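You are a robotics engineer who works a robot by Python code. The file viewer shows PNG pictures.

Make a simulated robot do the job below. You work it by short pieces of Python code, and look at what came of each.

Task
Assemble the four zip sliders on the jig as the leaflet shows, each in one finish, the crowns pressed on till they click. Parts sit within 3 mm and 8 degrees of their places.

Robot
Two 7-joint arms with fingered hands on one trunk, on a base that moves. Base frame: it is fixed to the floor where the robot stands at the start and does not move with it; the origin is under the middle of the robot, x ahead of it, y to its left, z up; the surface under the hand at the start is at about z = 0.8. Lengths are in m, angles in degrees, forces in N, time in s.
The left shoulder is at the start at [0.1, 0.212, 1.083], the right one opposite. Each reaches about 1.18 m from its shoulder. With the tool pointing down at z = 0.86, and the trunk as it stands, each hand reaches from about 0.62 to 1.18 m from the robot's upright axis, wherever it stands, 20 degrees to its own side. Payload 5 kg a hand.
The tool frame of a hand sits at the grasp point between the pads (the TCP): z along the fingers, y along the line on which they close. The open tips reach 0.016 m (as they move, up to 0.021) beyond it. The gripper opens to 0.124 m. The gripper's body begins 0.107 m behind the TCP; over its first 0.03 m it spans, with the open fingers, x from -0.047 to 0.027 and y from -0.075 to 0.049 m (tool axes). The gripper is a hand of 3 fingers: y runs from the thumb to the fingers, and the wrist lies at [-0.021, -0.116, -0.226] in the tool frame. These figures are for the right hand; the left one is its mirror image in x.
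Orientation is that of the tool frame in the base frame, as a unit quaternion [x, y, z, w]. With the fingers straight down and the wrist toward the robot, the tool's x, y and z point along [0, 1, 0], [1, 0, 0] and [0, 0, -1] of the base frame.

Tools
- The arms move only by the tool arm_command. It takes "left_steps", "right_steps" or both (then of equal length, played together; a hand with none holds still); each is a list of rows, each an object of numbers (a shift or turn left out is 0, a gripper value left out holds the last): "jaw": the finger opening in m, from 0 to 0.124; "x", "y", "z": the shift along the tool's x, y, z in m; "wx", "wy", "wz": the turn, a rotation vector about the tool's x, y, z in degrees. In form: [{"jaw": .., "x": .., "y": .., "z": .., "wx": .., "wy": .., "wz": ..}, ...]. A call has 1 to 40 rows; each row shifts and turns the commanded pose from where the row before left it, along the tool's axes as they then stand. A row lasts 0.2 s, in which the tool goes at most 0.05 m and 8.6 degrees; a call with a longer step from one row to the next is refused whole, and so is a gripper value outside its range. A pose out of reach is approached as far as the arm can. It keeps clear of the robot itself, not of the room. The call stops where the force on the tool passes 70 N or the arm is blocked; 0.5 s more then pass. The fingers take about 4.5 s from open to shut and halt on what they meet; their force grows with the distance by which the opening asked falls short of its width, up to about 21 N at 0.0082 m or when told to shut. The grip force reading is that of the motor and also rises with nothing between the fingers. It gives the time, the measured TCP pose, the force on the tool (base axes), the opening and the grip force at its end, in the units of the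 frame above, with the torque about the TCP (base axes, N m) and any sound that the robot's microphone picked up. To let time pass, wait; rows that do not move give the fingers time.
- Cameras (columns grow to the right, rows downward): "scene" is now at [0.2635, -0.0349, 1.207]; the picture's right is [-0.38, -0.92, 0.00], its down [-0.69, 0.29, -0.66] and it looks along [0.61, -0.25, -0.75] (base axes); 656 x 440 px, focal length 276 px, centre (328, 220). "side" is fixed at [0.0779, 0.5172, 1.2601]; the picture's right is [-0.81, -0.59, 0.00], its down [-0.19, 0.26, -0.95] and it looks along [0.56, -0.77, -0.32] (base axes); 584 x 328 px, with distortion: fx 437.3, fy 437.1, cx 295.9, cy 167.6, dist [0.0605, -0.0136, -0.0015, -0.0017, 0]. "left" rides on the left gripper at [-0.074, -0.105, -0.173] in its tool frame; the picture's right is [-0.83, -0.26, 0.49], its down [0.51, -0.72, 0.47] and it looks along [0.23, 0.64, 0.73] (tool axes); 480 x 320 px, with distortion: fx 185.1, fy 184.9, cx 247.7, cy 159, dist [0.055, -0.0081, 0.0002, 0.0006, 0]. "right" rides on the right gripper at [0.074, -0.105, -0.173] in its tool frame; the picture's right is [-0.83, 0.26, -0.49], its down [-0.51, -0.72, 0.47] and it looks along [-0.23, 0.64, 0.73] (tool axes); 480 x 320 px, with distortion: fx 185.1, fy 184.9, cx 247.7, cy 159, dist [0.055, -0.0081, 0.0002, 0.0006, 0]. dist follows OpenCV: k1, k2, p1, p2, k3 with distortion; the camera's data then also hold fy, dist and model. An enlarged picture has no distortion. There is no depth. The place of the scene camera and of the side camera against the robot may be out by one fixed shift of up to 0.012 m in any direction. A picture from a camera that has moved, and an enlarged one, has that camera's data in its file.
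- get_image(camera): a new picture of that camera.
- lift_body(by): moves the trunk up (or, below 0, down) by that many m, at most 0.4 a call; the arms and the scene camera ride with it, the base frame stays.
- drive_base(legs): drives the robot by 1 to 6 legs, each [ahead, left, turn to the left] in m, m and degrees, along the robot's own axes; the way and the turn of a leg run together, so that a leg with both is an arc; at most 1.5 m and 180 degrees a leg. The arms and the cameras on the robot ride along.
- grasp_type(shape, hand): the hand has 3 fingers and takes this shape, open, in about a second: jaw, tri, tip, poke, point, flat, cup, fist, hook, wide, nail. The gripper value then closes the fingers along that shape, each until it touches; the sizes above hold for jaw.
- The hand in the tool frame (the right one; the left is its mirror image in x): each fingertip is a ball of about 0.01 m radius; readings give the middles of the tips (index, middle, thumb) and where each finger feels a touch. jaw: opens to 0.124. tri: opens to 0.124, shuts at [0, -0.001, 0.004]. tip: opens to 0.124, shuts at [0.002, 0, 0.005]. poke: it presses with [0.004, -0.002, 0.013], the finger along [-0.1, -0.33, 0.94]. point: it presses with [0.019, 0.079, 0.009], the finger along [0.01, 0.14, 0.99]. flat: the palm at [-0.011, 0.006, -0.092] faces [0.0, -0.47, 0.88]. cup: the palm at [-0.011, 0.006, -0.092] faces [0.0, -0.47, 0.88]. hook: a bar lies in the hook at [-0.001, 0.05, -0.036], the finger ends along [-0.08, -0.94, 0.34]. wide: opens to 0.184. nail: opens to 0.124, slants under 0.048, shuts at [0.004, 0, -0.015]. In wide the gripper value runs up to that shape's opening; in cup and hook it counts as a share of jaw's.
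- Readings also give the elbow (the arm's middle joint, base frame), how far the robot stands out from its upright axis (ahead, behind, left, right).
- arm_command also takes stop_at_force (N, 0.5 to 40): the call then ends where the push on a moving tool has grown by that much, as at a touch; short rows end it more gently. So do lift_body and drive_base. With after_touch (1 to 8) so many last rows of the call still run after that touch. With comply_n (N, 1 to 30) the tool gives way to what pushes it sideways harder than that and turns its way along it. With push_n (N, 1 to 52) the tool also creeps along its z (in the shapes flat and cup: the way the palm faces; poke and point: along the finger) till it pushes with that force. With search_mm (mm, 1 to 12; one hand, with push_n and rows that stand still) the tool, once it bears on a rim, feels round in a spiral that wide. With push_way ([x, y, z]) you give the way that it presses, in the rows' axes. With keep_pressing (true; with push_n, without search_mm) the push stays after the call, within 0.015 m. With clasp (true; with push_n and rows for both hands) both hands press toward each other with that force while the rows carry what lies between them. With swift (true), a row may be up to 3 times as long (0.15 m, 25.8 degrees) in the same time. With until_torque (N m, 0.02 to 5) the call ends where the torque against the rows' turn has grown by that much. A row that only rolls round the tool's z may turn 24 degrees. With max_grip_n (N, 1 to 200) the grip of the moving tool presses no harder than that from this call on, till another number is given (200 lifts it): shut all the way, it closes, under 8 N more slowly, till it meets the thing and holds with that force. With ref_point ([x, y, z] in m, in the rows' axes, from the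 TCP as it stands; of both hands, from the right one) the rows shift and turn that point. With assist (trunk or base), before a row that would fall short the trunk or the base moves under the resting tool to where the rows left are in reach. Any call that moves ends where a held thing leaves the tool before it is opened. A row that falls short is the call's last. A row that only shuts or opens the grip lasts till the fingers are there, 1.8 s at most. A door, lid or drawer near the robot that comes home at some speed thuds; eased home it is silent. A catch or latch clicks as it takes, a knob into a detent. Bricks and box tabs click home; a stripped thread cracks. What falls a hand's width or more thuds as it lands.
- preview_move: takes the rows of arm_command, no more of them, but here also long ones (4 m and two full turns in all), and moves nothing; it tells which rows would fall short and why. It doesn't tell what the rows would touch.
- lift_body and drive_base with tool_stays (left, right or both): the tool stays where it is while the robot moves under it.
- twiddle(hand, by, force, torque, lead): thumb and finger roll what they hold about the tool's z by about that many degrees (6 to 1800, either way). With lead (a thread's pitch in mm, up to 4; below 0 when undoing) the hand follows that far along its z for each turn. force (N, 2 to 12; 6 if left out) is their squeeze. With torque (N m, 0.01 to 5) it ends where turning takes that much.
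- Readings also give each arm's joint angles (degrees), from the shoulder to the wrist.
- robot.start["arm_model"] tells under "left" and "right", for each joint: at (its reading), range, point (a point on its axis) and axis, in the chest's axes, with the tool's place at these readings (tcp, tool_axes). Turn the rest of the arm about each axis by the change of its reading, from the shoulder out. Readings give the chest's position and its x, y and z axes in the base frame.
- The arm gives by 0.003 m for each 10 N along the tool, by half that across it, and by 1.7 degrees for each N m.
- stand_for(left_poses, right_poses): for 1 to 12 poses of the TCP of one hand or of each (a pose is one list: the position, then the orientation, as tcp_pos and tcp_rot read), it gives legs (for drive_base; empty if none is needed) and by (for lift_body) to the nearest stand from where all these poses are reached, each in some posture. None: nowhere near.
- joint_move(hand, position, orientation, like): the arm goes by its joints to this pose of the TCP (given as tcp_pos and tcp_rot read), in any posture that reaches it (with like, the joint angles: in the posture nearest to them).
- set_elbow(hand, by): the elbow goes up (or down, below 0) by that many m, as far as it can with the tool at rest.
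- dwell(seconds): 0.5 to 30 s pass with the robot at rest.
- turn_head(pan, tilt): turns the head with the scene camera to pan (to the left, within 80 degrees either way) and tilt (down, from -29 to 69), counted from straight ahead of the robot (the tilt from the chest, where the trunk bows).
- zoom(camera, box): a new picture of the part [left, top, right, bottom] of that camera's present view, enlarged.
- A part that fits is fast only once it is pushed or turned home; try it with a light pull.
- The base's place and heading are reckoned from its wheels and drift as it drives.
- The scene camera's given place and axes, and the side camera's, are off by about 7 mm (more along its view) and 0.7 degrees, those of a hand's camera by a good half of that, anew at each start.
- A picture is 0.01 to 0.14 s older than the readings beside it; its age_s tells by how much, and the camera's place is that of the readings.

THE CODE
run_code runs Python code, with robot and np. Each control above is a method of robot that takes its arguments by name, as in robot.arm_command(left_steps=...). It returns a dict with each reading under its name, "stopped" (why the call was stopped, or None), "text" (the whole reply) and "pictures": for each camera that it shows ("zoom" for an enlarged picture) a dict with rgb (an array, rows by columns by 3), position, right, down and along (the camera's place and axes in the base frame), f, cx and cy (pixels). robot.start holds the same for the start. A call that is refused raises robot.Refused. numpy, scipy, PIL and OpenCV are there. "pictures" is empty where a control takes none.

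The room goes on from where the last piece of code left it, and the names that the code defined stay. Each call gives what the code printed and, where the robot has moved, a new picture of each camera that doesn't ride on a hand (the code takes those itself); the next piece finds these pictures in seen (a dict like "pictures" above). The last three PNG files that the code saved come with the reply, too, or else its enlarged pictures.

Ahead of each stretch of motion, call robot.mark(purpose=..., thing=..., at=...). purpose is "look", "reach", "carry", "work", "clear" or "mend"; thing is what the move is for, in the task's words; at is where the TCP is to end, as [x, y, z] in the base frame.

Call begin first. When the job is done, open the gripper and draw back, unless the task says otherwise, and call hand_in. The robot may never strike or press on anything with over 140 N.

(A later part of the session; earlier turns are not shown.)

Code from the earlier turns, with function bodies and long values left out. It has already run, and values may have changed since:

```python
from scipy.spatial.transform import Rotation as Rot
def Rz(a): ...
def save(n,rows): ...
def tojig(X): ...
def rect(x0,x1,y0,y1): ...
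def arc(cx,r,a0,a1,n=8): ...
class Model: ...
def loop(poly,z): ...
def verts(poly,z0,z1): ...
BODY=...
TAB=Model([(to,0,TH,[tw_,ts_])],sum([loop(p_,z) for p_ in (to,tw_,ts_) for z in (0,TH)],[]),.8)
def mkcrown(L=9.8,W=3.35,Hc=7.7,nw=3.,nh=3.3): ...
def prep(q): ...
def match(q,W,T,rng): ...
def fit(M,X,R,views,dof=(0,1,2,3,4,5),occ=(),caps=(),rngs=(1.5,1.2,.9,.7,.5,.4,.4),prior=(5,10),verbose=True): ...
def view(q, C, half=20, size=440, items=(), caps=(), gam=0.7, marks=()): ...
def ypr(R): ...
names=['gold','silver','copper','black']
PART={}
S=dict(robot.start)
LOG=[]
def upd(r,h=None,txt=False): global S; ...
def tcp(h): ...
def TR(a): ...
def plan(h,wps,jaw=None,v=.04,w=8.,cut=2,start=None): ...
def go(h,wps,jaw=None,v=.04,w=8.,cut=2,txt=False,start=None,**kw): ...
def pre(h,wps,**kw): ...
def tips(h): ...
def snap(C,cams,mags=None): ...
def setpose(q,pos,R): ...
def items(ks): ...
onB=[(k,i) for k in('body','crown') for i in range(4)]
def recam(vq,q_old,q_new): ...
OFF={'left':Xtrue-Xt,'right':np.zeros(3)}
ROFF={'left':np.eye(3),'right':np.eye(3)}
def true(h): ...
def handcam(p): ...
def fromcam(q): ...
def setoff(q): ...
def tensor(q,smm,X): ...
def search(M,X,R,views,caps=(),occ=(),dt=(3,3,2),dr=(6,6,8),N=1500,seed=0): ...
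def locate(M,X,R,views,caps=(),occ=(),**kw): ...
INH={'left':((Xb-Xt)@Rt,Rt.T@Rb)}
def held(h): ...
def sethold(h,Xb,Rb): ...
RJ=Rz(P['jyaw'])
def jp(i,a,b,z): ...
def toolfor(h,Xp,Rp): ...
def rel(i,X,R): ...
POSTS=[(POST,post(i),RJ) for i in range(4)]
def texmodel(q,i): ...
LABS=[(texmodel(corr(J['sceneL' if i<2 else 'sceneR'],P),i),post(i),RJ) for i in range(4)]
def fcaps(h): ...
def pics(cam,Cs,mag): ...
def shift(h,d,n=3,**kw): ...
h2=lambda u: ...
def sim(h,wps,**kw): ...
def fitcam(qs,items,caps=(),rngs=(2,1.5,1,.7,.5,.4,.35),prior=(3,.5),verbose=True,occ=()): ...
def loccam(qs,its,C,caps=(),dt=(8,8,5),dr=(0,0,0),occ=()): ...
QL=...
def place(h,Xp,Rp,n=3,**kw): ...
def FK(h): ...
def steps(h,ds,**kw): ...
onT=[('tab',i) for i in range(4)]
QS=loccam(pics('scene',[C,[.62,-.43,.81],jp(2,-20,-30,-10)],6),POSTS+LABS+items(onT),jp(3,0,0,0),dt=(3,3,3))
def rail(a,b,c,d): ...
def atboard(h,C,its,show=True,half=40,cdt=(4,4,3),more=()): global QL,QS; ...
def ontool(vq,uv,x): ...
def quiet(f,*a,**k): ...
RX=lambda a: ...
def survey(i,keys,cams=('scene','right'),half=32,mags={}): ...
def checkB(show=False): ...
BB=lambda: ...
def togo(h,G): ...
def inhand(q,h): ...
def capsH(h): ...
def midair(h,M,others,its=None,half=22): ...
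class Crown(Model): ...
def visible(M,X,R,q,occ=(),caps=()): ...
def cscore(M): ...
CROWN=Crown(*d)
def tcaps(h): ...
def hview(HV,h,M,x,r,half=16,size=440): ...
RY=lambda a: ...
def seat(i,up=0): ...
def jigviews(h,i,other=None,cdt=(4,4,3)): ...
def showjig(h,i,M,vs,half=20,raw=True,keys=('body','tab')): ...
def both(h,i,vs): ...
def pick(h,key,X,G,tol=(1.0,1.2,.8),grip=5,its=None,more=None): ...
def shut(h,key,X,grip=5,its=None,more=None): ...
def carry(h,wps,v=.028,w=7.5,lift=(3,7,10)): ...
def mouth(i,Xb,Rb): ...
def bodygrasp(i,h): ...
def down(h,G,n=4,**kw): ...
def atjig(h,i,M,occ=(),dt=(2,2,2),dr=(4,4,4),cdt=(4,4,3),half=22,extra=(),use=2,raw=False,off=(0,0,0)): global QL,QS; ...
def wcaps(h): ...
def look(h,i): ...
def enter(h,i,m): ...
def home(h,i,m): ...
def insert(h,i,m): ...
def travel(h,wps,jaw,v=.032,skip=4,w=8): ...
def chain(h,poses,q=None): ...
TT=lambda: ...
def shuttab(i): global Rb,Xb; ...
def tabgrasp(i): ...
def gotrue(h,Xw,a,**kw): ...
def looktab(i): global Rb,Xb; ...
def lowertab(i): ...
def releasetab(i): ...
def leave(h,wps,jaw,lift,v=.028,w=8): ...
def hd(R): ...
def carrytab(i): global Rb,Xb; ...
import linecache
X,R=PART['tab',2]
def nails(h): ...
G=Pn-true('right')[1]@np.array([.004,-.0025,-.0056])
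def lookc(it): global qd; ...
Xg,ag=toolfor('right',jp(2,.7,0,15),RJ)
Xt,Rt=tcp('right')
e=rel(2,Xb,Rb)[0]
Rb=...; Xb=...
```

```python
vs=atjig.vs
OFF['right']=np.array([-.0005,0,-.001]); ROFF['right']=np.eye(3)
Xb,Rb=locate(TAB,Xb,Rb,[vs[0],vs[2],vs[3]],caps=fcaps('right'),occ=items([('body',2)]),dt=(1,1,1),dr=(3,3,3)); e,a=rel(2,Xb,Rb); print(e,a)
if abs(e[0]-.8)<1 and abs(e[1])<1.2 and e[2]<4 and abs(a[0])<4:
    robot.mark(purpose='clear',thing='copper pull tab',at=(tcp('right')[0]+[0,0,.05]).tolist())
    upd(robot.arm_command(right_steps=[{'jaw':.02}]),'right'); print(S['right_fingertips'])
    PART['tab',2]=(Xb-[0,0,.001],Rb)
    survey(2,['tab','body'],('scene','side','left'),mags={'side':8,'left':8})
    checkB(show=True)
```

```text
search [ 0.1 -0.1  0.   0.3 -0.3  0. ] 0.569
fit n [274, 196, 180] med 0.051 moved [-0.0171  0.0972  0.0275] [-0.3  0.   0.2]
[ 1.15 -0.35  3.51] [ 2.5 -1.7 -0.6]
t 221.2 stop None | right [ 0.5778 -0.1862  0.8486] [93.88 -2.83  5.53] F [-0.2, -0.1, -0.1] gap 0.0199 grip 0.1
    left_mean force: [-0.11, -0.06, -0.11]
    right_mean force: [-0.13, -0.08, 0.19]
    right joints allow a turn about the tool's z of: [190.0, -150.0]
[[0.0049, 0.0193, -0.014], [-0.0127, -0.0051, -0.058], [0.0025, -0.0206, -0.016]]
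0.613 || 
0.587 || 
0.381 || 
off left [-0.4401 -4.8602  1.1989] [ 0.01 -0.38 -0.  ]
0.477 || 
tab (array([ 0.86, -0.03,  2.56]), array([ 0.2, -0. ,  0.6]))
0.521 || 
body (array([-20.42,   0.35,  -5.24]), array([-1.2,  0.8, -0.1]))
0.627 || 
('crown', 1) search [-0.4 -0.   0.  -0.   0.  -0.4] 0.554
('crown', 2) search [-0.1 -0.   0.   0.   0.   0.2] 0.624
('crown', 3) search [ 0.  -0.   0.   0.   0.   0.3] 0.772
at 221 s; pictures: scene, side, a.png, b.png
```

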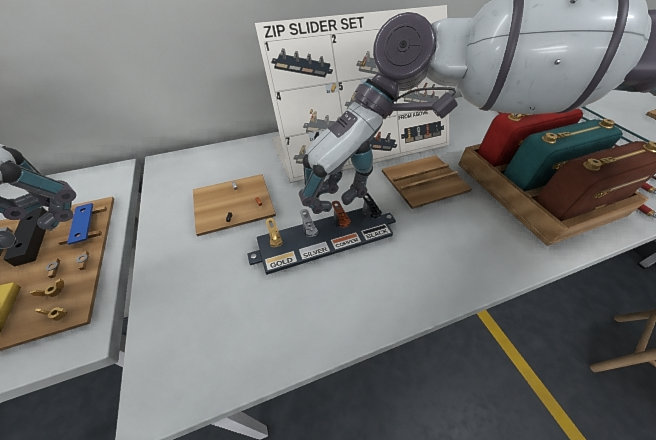

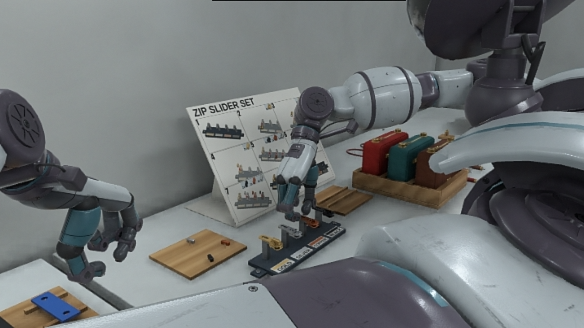

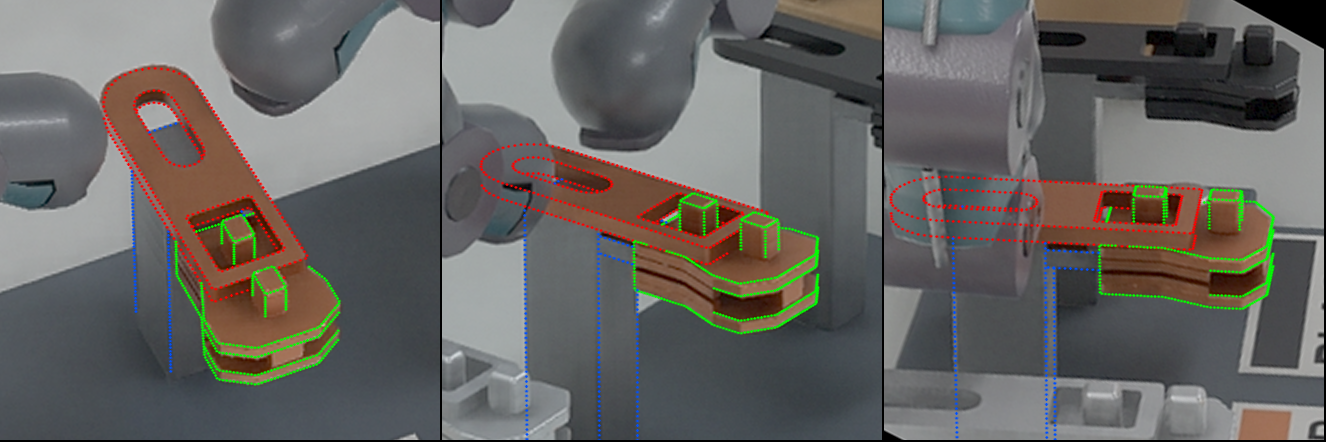

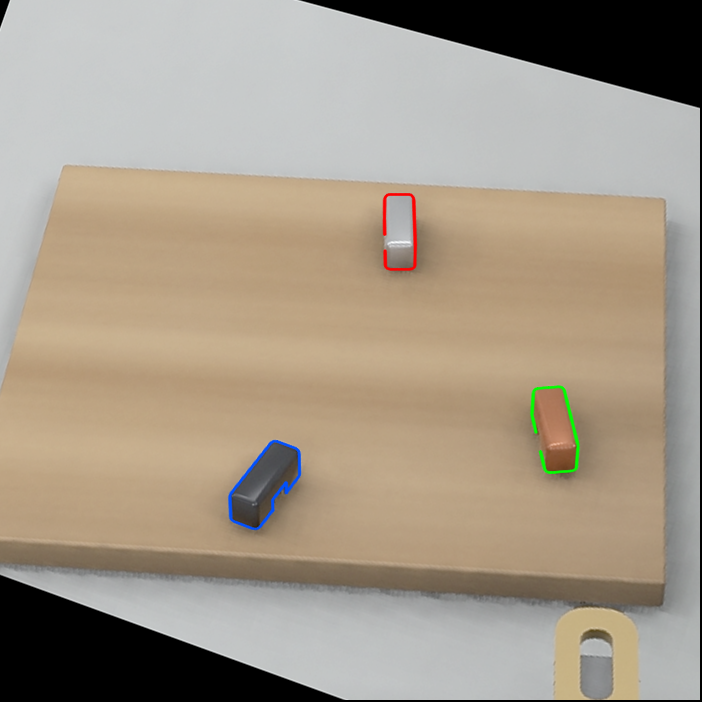

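```python
ks=sorted([k for k in linecache.cache if k.startswith('code')],key=lambda s:int(s[4:]))
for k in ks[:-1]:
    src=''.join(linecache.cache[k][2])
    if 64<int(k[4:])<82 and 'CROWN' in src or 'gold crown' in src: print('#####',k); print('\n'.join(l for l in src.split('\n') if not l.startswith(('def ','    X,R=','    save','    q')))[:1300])
for s in LOG:
    p=s['left_tcp_pos']
    if 68<s['t']<116 and p[2]<.89: print(s['t'],p,hd(Rot.from_quat(s['left_tcp_rot']).as_matrix()).round(1),s['left_finger_gap'],s['left_ft_force'],s['left_fingertips'][::2],'SNAP' if 'snap' in s['text'] else '')
print(CROWN.p.min(0),CROWN.p.max(0))
```

```text
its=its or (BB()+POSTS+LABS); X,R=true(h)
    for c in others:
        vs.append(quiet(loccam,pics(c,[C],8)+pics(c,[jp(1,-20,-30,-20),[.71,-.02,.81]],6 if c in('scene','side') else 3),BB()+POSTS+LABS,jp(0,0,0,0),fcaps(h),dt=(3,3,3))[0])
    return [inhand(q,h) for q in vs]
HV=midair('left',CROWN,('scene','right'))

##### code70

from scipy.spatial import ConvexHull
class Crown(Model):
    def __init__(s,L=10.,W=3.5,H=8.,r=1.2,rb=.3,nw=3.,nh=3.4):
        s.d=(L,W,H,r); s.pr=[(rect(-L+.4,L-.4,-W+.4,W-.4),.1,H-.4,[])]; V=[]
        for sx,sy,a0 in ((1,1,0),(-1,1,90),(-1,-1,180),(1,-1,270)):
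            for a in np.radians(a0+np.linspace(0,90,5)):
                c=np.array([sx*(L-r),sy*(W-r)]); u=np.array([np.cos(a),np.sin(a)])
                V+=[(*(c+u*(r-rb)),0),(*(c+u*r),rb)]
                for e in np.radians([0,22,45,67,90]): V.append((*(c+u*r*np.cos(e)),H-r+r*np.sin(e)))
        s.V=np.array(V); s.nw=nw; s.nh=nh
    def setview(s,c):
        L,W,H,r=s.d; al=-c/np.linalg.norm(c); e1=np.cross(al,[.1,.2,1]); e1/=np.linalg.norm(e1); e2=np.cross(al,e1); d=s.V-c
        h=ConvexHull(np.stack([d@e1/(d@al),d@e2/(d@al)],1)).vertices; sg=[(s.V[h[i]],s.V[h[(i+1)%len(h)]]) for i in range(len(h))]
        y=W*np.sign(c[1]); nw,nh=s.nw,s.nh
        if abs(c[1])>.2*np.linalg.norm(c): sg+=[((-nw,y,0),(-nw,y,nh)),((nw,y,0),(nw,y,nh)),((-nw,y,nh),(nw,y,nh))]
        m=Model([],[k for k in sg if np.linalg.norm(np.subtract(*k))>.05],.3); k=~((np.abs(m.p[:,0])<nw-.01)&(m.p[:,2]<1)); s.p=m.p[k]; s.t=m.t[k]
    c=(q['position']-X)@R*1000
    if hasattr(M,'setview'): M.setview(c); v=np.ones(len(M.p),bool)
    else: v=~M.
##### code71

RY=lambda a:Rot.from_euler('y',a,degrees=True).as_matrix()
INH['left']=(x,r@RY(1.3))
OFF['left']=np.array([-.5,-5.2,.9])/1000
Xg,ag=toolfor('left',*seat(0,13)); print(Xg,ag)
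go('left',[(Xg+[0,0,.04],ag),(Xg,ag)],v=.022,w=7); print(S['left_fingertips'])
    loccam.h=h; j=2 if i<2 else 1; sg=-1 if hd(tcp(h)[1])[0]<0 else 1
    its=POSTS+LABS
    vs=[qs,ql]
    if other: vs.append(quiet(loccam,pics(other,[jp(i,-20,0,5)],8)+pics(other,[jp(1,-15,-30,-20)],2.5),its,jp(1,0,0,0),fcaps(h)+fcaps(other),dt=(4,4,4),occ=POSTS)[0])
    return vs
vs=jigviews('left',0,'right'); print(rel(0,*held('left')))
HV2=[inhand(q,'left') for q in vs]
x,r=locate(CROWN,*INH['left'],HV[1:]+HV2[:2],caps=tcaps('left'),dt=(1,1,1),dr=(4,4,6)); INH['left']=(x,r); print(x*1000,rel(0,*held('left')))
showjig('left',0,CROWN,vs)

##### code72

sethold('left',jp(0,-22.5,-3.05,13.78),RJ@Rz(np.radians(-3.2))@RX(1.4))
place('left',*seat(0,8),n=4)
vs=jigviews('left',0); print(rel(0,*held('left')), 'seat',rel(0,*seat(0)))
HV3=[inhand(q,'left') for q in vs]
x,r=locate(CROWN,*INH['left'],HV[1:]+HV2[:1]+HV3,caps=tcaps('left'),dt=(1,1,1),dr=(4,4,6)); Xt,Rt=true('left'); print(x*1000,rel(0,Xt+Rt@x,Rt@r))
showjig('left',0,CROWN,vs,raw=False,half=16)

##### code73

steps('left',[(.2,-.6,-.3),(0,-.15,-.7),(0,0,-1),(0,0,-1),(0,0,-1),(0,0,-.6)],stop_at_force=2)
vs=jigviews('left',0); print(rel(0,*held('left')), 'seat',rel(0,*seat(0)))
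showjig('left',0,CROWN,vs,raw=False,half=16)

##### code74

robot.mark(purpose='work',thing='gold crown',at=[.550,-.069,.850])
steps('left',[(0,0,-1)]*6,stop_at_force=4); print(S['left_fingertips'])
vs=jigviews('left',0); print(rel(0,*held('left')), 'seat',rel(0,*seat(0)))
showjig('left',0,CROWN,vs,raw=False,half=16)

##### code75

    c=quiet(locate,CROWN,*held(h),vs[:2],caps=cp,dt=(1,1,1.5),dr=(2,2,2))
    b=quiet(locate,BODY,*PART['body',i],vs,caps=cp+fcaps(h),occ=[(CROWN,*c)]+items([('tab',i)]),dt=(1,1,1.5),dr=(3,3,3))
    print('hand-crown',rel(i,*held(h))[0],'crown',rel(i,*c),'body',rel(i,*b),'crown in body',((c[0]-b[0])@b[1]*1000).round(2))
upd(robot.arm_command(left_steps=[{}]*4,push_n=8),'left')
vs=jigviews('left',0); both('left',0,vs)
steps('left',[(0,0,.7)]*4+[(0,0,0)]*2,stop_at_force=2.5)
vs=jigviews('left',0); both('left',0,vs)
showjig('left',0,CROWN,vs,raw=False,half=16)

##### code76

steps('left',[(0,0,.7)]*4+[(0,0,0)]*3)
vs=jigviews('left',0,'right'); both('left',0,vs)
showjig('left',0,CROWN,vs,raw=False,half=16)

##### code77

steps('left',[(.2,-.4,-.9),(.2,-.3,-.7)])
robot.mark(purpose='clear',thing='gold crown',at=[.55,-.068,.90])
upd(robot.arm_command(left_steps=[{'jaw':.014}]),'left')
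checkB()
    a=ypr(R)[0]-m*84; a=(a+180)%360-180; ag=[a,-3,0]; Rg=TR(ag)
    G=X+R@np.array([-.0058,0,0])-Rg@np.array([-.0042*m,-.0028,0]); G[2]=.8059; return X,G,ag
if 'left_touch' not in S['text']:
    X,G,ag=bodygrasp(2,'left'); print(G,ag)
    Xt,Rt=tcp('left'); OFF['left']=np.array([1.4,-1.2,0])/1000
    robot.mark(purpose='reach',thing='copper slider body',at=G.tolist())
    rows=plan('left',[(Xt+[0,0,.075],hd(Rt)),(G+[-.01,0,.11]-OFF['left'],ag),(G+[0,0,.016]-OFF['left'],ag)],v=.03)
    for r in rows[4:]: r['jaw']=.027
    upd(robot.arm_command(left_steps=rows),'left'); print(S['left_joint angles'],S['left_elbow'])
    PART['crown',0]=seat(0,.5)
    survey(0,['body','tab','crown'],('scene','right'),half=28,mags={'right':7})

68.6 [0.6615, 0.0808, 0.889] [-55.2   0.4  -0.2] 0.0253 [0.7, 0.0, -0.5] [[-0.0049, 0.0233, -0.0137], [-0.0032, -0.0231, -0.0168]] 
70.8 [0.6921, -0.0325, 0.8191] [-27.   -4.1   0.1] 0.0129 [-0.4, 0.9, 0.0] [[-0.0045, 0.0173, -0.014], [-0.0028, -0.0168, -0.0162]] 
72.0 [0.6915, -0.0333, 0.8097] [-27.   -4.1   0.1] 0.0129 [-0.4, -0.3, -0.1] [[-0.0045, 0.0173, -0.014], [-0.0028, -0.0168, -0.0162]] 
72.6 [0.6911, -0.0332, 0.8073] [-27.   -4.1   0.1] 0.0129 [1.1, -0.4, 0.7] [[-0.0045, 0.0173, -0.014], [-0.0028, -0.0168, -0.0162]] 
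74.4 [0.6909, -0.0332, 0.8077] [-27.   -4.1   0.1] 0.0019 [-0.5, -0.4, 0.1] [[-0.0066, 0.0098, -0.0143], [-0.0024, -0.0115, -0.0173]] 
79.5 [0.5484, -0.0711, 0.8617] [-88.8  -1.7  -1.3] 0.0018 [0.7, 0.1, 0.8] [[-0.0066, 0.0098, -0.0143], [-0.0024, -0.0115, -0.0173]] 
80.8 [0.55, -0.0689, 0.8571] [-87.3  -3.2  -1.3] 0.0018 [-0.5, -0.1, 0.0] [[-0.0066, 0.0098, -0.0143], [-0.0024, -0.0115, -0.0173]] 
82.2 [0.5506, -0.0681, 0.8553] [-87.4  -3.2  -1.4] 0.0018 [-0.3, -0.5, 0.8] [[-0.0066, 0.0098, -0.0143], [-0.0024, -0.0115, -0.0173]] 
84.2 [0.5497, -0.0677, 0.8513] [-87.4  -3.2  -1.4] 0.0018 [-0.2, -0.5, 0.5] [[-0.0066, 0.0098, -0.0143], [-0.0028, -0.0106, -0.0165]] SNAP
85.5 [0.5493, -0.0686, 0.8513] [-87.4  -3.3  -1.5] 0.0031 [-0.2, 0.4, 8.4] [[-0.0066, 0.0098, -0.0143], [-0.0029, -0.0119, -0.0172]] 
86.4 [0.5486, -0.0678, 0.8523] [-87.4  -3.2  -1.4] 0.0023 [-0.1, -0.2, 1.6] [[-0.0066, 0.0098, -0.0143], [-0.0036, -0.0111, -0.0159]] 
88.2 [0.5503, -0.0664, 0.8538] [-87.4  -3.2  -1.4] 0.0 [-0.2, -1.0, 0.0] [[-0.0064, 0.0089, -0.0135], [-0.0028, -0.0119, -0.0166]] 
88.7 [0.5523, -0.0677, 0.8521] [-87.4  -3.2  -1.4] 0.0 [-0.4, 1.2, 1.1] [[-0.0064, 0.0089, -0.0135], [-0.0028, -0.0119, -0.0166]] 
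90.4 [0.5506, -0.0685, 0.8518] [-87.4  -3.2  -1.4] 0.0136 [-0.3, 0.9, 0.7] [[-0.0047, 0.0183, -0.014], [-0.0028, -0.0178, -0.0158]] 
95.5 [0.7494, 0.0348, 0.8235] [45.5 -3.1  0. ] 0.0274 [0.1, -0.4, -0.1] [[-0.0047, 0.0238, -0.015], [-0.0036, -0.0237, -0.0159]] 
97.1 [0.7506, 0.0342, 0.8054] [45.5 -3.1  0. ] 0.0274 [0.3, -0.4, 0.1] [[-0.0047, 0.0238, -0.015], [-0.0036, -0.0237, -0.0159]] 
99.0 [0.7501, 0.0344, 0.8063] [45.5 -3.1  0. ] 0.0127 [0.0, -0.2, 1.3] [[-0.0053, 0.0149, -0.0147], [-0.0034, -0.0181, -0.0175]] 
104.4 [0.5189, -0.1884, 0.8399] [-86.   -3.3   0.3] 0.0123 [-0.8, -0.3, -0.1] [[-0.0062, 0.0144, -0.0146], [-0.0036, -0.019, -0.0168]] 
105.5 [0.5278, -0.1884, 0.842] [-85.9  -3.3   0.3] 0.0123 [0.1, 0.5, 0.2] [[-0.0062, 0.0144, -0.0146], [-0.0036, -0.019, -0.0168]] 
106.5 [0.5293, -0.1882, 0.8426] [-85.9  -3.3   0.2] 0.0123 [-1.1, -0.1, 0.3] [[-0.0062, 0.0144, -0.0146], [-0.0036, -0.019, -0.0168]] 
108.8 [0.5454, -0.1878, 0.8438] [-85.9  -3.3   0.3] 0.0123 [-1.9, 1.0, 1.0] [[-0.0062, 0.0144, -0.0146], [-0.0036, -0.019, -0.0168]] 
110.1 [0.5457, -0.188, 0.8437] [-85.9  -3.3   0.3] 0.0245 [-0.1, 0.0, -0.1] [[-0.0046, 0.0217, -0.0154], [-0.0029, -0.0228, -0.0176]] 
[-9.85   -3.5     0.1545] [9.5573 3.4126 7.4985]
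at 221 s; pictures: none, as the robot has not moved
```

```python
def crowngrasp(i):
    X,R=PART['crown',i]; ag=[(ypr(R)[0]+90)%180-90+85,-3.8,0]; G=X-TR(ag)@np.array([.0043,-.003,0]); G[2]=.8066; return X,G,ag
def tocrown(i,lift=((0,0,2),(0,0,6),(0,0,10)),off=(0,0,0)):
    global X,G,ag
    X,G,ag=crowngrasp(i); print(G,ag); OFF['right']=np.array(off)/1000; ROFF['right']=np.eye(3); Xt,Rt=tcp('right'); H=G+[0,0,.016]-OFF['right']
    robot.mark(purpose='reach',thing=names[i]+' crown',at=G.tolist())
    if leave('right',[(Xt+[0,0,.06],hd(Rt)),(H+[-.012,-.008,.085],ag),(H,ag)],.0135,lift,v=.028):
        quiet(atboard,'right',X,BB()+POSTS[:2],more=[[.71,-.03,.81]],cdt=(6,6,4)); togo('right',G)
tocrown(1)
```

```text
[ 0.7547 -0.0269  0.8066] [np.float64(88.2), -3.8, 0]
t 225.0 stop None | right [ 0.7539 -0.0272  0.8232] [88.61 -3.66  0.5 ] F [0.8, 0.1, -0.1] gap 0.0136 grip 0.1
    right joints allow a turn about the tool's z of: [30.0, -140.0]
[132.0, 39.6, -102.9, 94.6, 123.2, -49.2, -47.5] [0.4903, -0.4901, 1.1116] [[0.0054, 0.0173, -0.014], [-0.0132, -0.0043, -0.0573], [0.0024, -0.0172, -0.0165]]
0.452 | 0.588 || off right [-0.6578  1.2733 -0.7142] [ 0.43 -0.23 -0.05] TRUE [ 0.7532 -0.0259  0.8225] [88.6 -4.1  0.3]
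to go (level tool axes) [-1.47 -0.97 15.89]
at 225 s; pictures: scene, side, a.png
```

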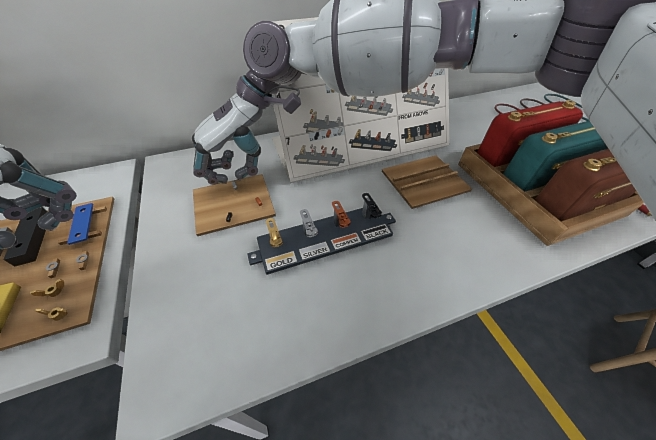

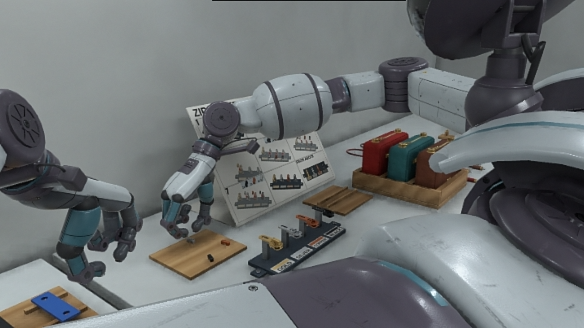

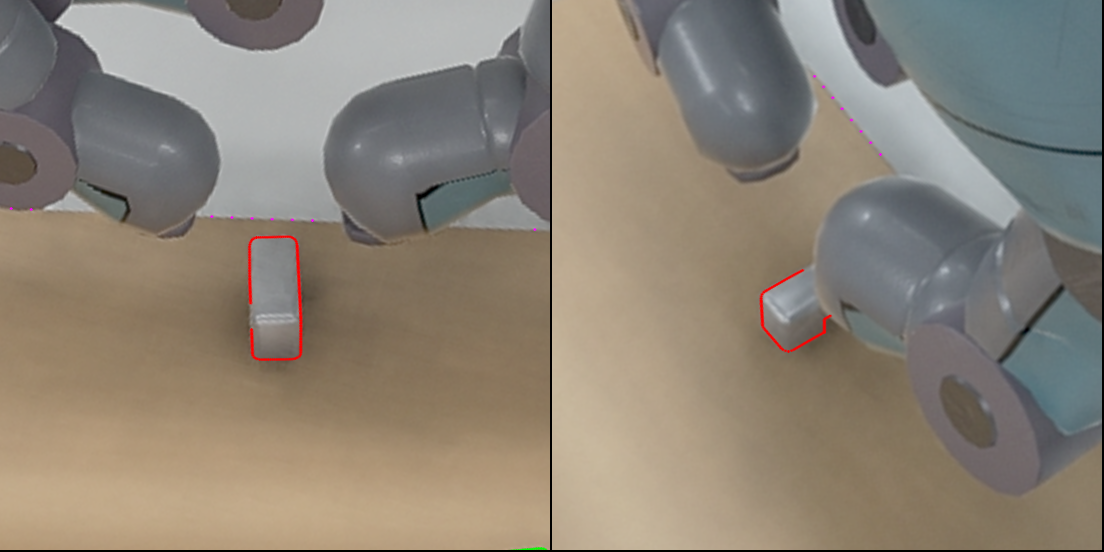

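```python
def boardviews(C,show=True,it=None):
    global BV
    its=BB()+POSTS+LABS
    BV=[QS[0],QL[0]]+[quiet(loccam,pics(c,[C+[0,0,.008]],8)+pics(c,[jp(1,-20,-30,-20),[.71,-.02,.81]],5 if c=='side' else 3),its,np.array([.65,-.05,.82]),fcaps('right'),dt=(3,3,3),occ=POSTS)[0] for c in ('side','left')]
    w=wcaps('right')
    if show: 
        v=[view(q,C+[0,0,.008],26,500,it or BB(),w,gam=.55,marks=[w[0],w[8]]) for q in BV]; save('a.png',[v[:2],v[2:]])
BP=lambda:BB()+POSTS[:2]
down('right',G,n=5); quiet(atboard,'right',X,BP(),show=False,more=[[.71,-.03,.81]]); e=togo('right',G); boardviews(X)
```

```text
t 226.4 stop None | right [ 0.7556 -0.0279  0.8065] [88.61 -3.66  0.39] F [-0.5, -0.1, 0.8] gap 0.0136 grip 0.1
    right joints allow a turn about the tool's z of: [30.0, -140.0]
0.561 | 0.586 || off right [-0.5035  0.5199 -0.6234] [ 0.36 -0.23 -0.1 ] TRUE [ 0.7551 -0.0274  0.8059] [88.5 -4.   0.2]
to go (level tool axes) [ 0.42  0.44 -0.72]
0.591 || 
0.42 ||
at 226 s; pictures: scene, side, a.png
```

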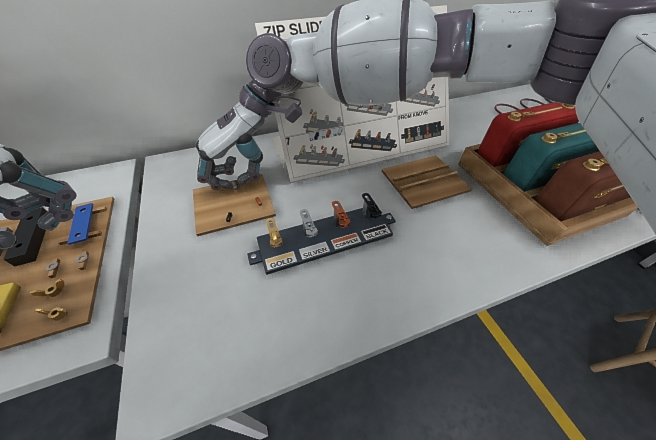

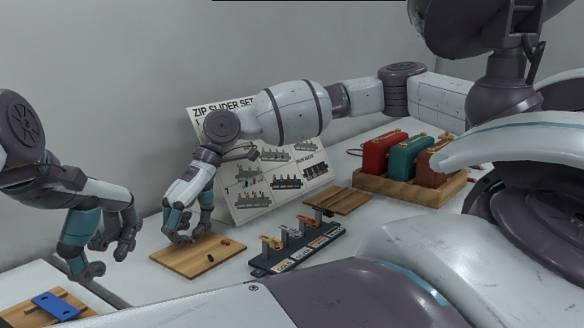

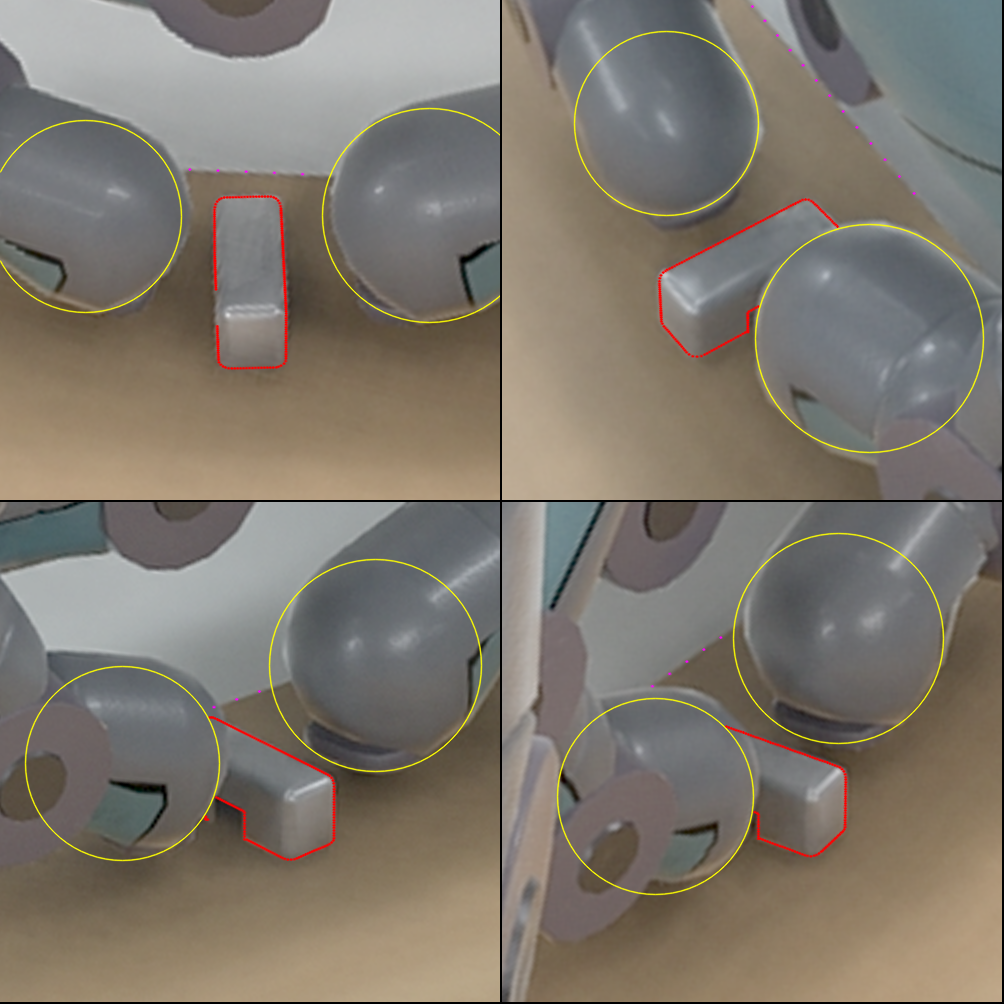

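```python
def shutcrown(i,d=(0,0,0)):
    global Xb,Rb
    R=true('right')[1]; v=R.T@np.array(d)/1000
    rows=([dict(zip('xyz',map(float,v)))] if np.any(d) else [])+[{'jaw':0.},{},{}]
    upd(robot.arm_command(right_steps=rows,max_grip_n=5),'right'); print(S['right_fingertips'])
    if ('crown',i) in onB: onB.remove(('crown',i))
    quiet(atboard,'right',X,BP(),show=False,more=[[.71,-.03,.81]],cdt=(2,2,2)); boardviews(X,show=False); w=wcaps('right')
    Xb,Rb=locate(CROWN,*PART['crown',i],BV,caps=w,dt=(2,3,1),dr=(8,4,10)); sethold('right',Xb,Rb)
    v=[view(q,X+[0,0,.008],26,500,[(CROWN,Xb,Rb)],w,gam=.55) for q in BV]; save('a.png',[v[:2],v[2:]])
shutcrown(1,(0,1.1,.2))
```

```text
t 228.2 stop None | right [ 0.7543 -0.0281  0.8075] [88.61 -3.66  0.39] F [-0.7, -0.3, 1.2] gap 0.0003 grip 4.7
    left_mean force: [-0.34, 0.05, 0.03]
    right_mean force: [0.28, 0.09, 1.2]
    right_touch: [[0.0011, 0.0018, -0.0055], -, [0.0011, -0.0047, -0.0065]]
    right joints allow a turn about the tool's z of: [30.0, -140.0]
[[0.006, 0.0091, -0.0144], [-0.0119, -0.0036, -0.0663], [0.0025, -0.0125, -0.0157]]
0.561 | 0.558 || off right [-0.0295  1.4322 -0.8099] [ 0.45 -0.24 -0.08] TRUE [ 0.7543 -0.0267  0.8067] [88.5 -4.1  0.2]
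0.618 || 
0.415 || 
search [-0.5 -1.7  0.1 -0.2 -0.2  4.7] 0.567
fit n [85, 77, 86, 72] med 0.049 moved [-0.0016 -0.0961 -0.1773] [ 0.4  0.9 -0.3]
in hand [ 4.2952 -4.8638 -2.3117] part ypr [7.6 0.7 0.3]
at 228 s; pictures: scene, side, a.png
```

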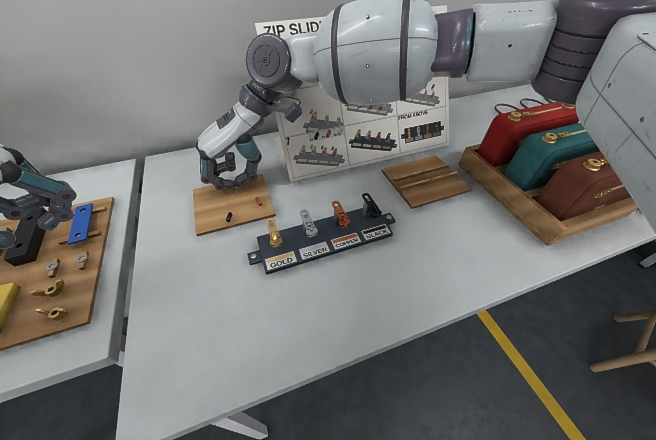

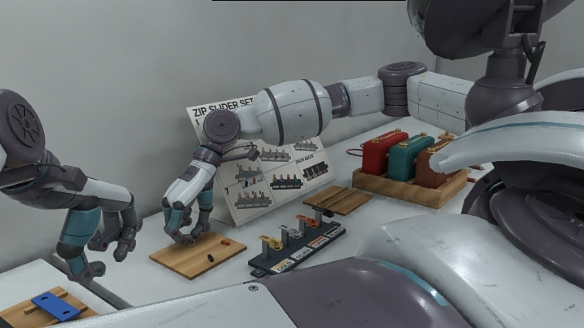

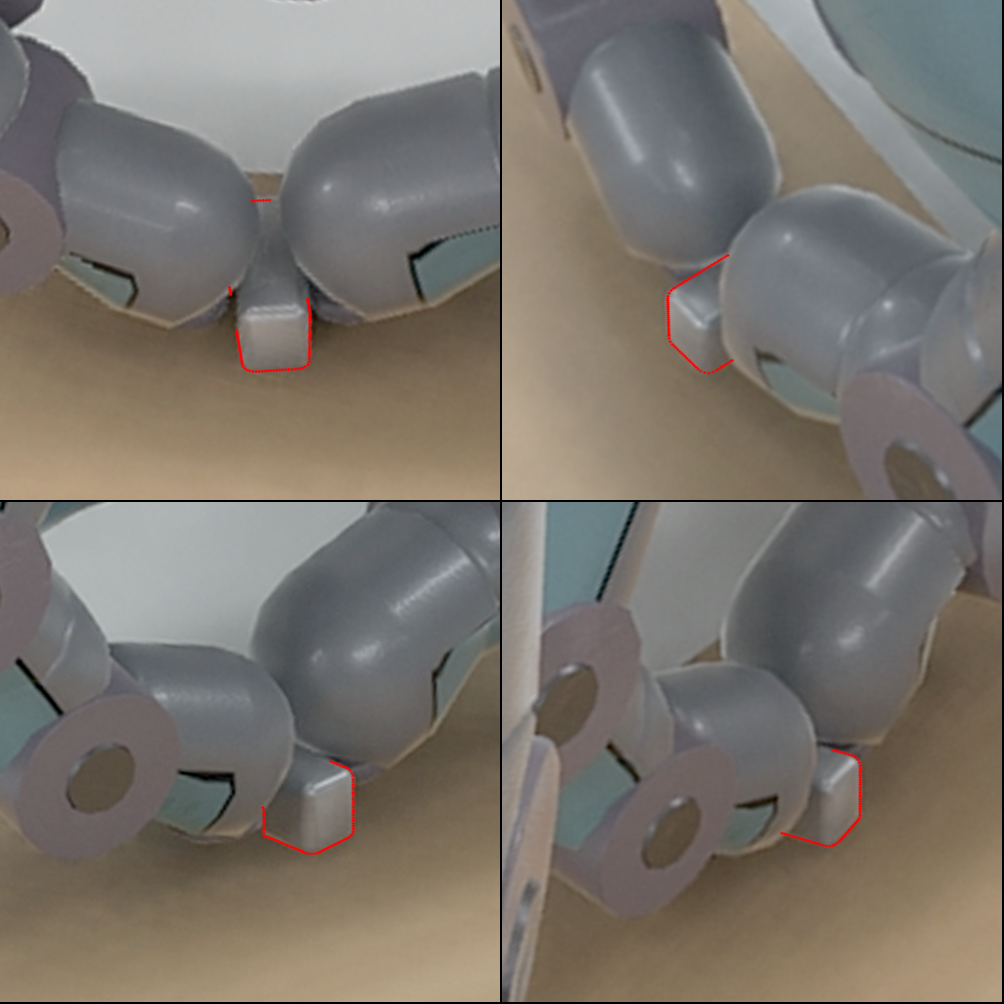

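```python
def crownviews(i,dt=(2,2,1.5),dr=(5,5,6),half=16,body=False,cdt=(3,3,2)):
    global VS,Xb,Rb
    h='right'; loccam.h=h; C=held(h)[0]
    oc=items([('body',i),('tab',i)])
    its=POSTS+LABS+items([(k,j) for j in range(4) for k in ('tab','body') if j!=i])+items([('tab',i)])
    ql=quiet(loccam,pics(h,[C],4.5)+pics(h,[C],2.5)+pics(h,[jp(i,-30,70,-30)],2.3),its,jp(i,-30,0,-20),fcaps(h),dt=cdt,occ=oc)[0]; setoff(ql)
    qs=quiet(loccam,pics('scene',[jp(i,-21,0,8)],10)+pics('scene',[jp(i,-25,0,-20),jp(2 if i<2 else 1,-20,-30 if i<2 else 30,-10)],6),POSTS+LABS,jp(i,0,0,0),fcaps(h),dt=(3,3,3),occ=items([('tab',j) for j in range(4)]))[0]
    VS=[qs,ql]+[quiet(loccam,pics(c,[jp(i,-20,0,4)],9)+pics(c,[jp(1,-15,-30,-20)],3.5 if c!='side' else 5),POSTS+LABS,jp(1,0,0,0),fcaps(h),occ=POSTS+items([('tab',j) for j in range(4)]),dt=(3,3,3))[0] for c in ('side','left')]
    w=wcaps(h); Xh,Rh=held(h)
    Xb,Rb=quiet(locate,CROWN,Xh,Rh,VS,caps=w,occ=oc,dt=dt,dr=dr)
    B=quiet(locate,BODY,*PART['body',i],VS,caps=w,occ=[(CROWN,Xb,Rb),oc[1]],dt=(1,1,1.5),dr=(3,3,3)); crownviews.B=B
    print('HAND',rel(i,Xh,Rh),'\nCROWN',rel(i,Xb,Rb),'\nBODY',rel(i,*B),'crown in body',((Xb-B[0])@B[1]*1000).round(2))
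    v=[view(q,(Xb+jp(i,-20,0,5))/2,half,500,[(CROWN,Xb,Rb),(BODY,*B),oc[1]],w,gam=.5) for q in VS]; save('a.png',[v[:2],v[2:]])
def carrycrown(i,up=12):
    OFF['right']=np.array([-.0004,.0005,-.0005]); ROFF['right']=np.eye(3)
    Xg,ag=toolfor('right',jp(i,-20.3,0,2.2+up),RJ); print(Xg,ag); Xt,Rt=tcp('right')
    robot.mark(purpose='carry',thing=names[i]+' crown',at=(Xg-[0,0,.008]).tolist())
    if carry('right',[(Xt+[-.004,-.003,.105],hd(Rt)),(Xg+[.004,.002,.05],ag),(Xg,ag)],v=.026,lift=(2,6,10)):
        crownviews(i,half=22,cdt=(5,5,3))
carrycrown(1)
```

```text
[ 0.5515 -0.1261  0.8635] [78.8517 -3.9715 -0.5363]
t 232.2 stop None | right [ 0.5516 -0.1248  0.8615] [78.89 -4.33 -0.73] F [-0.1, -0.8, -0.3] gap 0.0003 grip 5.1
    right_touch: [[0.0012, 0.002, -0.0053], -, [-0.0003, -0.0047, -0.0077]]
    right joints allow a turn about the tool's z of: [50.0, -180.0]
[[0.006, 0.0091, -0.0144], [-0.0112, -0.0039, -0.0687], [0.0025, -0.0125, -0.0157]] [144.1, 65.9, -110.5, 131.2, 106.3, -42.6, -22.1] [0.3192, -0.6352, 1.1358]
0.646 || 
off right [ 0.4787  0.207  -0.6035] [-0.03 -0.23 -0.04]
0.743 || 
0.659 || 
0.521 || 
0.742 || 
0.574 || 
HAND (array([-19.38,   1.01,  12.02]), array([-0. , -0.5,  0.3])) 
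CROWN (array([-18.81,   0.85,  11.75]), array([-6.3, -5.8,  2.8])) 
BODY (array([-20.32,  -0.12,  -5.22]), array([ 1.5, -0.4, -1.1])) crown in body [ 1.66  0.59 16.98]
at 232 s; pictures: scene, side, a.png
```

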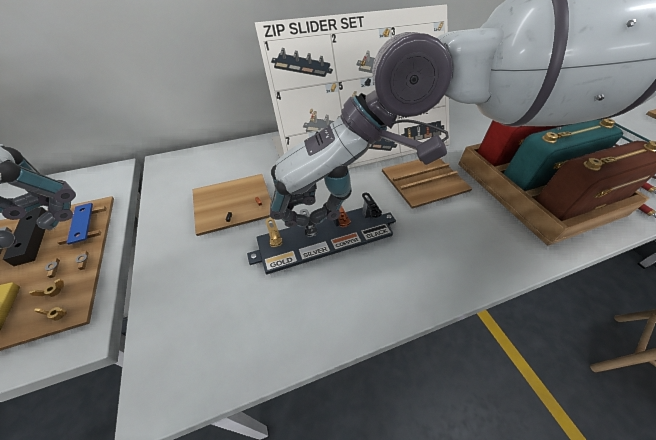

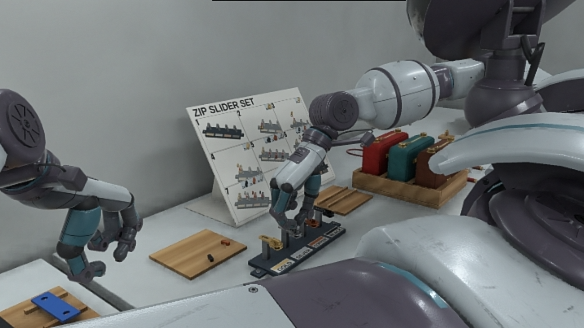

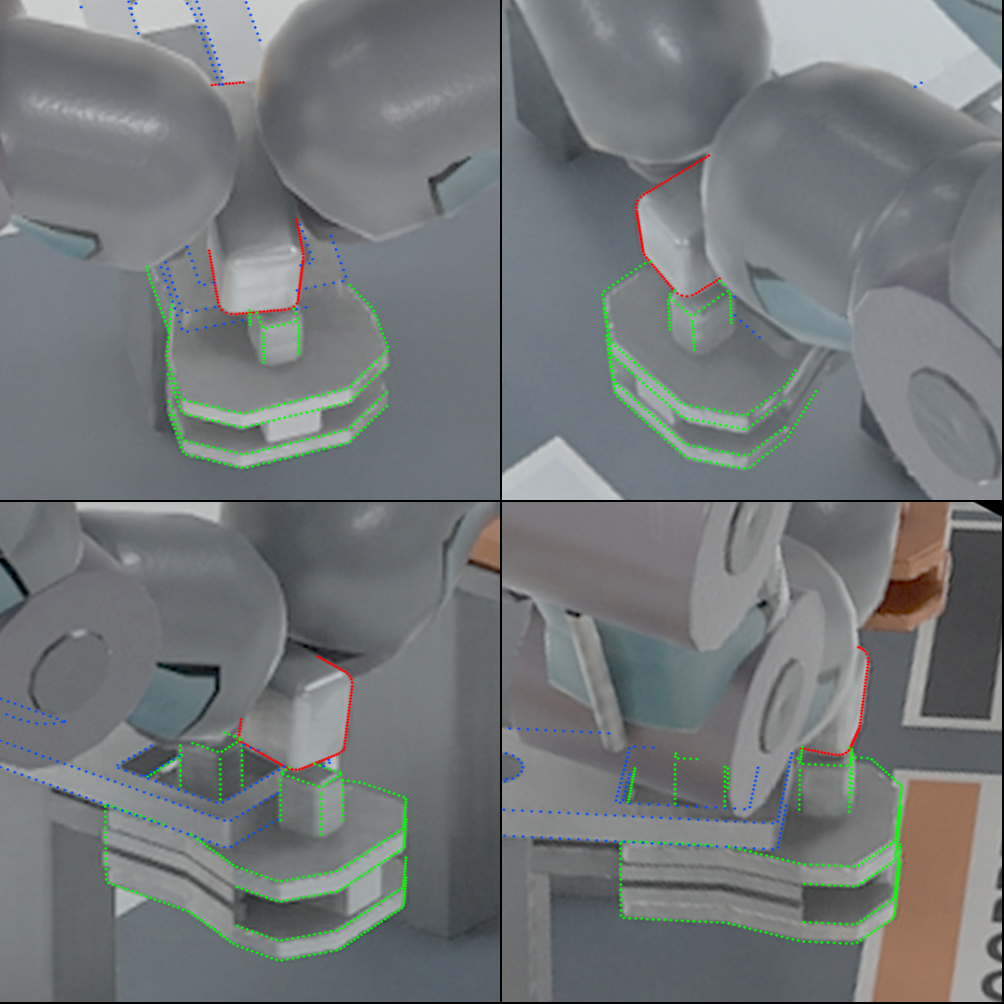

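```python
sethold('right',Xb,Rb); PART['body',1]=crownviews.B
place('right',jp(1,-20.3,-.1,9.8),RJ@Rz(np.radians(.8))@RY(-.4)@RX(0),n=4); print(S['right_fingertips'])
crownviews(1,half=18)
```

```text
in hand [ 3.714  -4.9599 -2.0413] part ypr [-8.4 -5.8  2.8]
t 233.3 stop None | right [ 0.5494 -0.1251  0.8599] [85.25 -1.08  4.41] F [0.1, 0.4, 0.0] gap 0.0003 grip 4.8
    right_touch: [[0.0005, 0.0021, -0.0068], -, [-0.0009, -0.0044, -0.0058]]
    right joints allow a turn about the tool's z of: [180.0, -170.0]
[[0.006, 0.0091, -0.0144], [-0.0112, -0.0039, -0.0687], [0.0025, -0.0125, -0.0157]]
0.701 || 
off right [-0.8379  0.7737  0.0172] [-0.   -0.17  0.02]
0.733 || 
0.642 || 
0.542 || 
0.704 || 
0.584 || 
HAND (array([-21.61,   0.59,  11.39]), array([ 0.6, -0.5, -0.2])) 
CROWN (array([-21.46,   0.93,  10.98]), array([ 2.4, -0.6,  0.4])) 
BODY (array([-20.24,  -0.13,  -5.16]), array([ 1.7, -0.9, -1.4])) crown in body [-0.94  0.7  16.18]
at 233 s; pictures: scene, side, a.png
```

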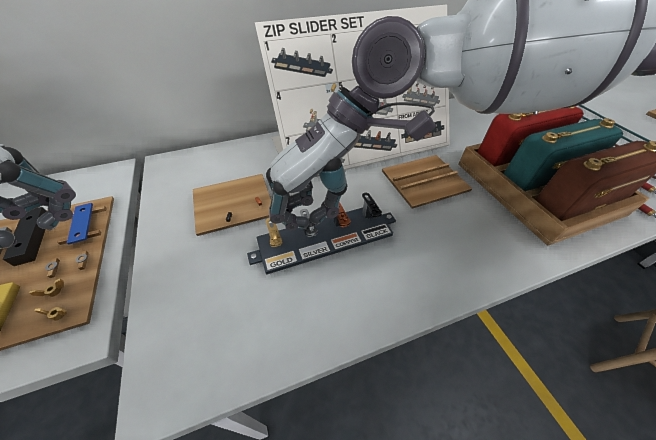

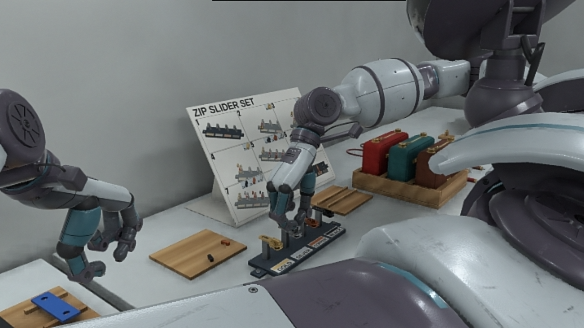

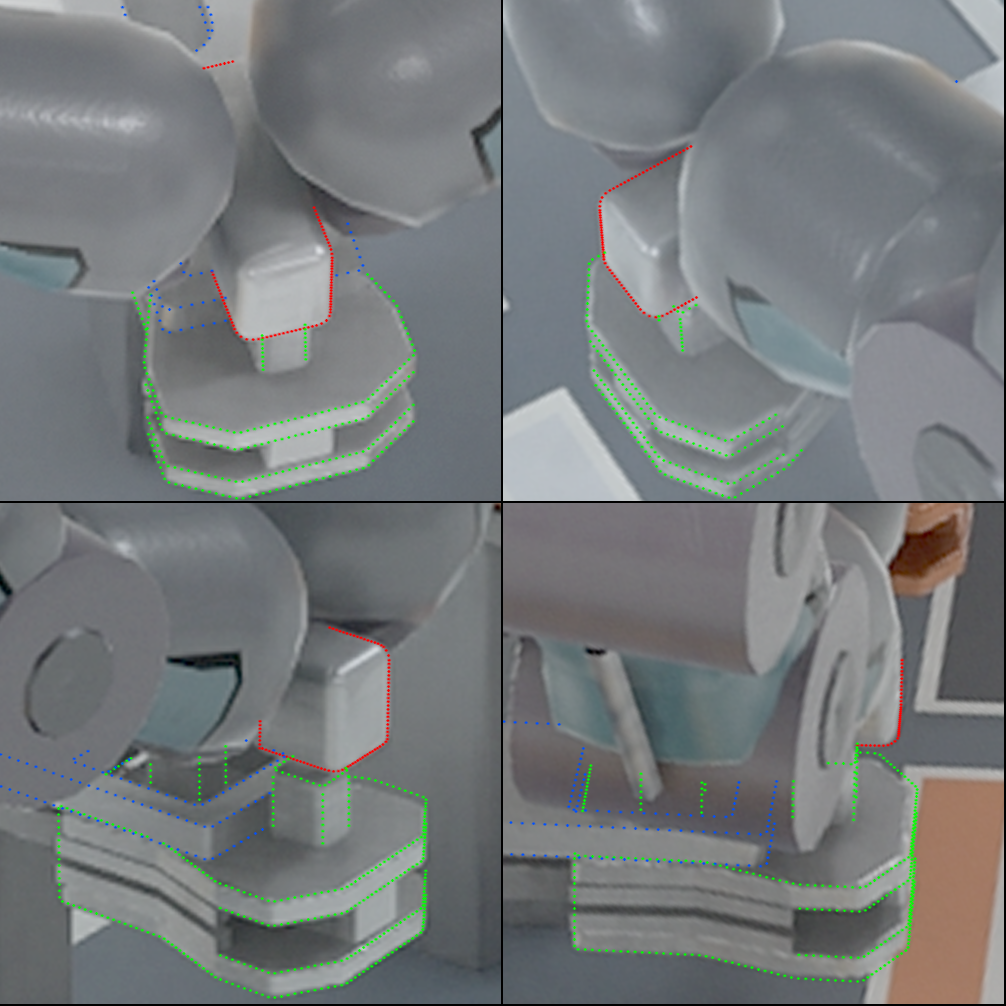

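```python
sethold('right',Xb,Rb)
steps('right',[(.4,-.35,-.6),(.45,-.35,-1.1),(.15,-.1,-1.0)],stop_at_force=2)
crownviews(1,half=16,dt=(1,1,1),dr=(2,2,3))
```

```text
in hand [ 3.5455 -4.6207 -1.6335] part ypr [ 0.2 -0.6  0.4]
t 234.3 stop None | right [ 0.5505 -0.1256  0.8562] [85.25 -1.08  4.52] F [-0.4, -0.5, -0.1] gap 0.0003 grip 5.0
    right_touch: [[0.0002, 0.0029, -0.0063], -, [-0.0011, -0.0055, -0.0066]]
    right joints allow a turn about the tool's z of: [180.0, -170.0]
fk [ 1.5 -0.2 -4.1]
0.716 || 
off right [-0.4299  0.5607 -0.2002] [-0.1  -0.12 -0.01]
0.725 || 
0.656 || 
0.54 || 
0.686 || 
0.599 || 
HAND (array([-19.92,   0.28,   7.08]), array([ 2.4, -0.5,  0.3])) 
CROWN (array([-19.99,   0.59,   7.43]), array([ 5.4, -1.9, -0.7])) 
BODY (array([-20.26,  -0.18,  -4.97]), array([ 1. , -0.6, -2.1])) crown in body [ 0.43  0.32 12.42]
at 234 s; pictures: scene, side, a.png
```

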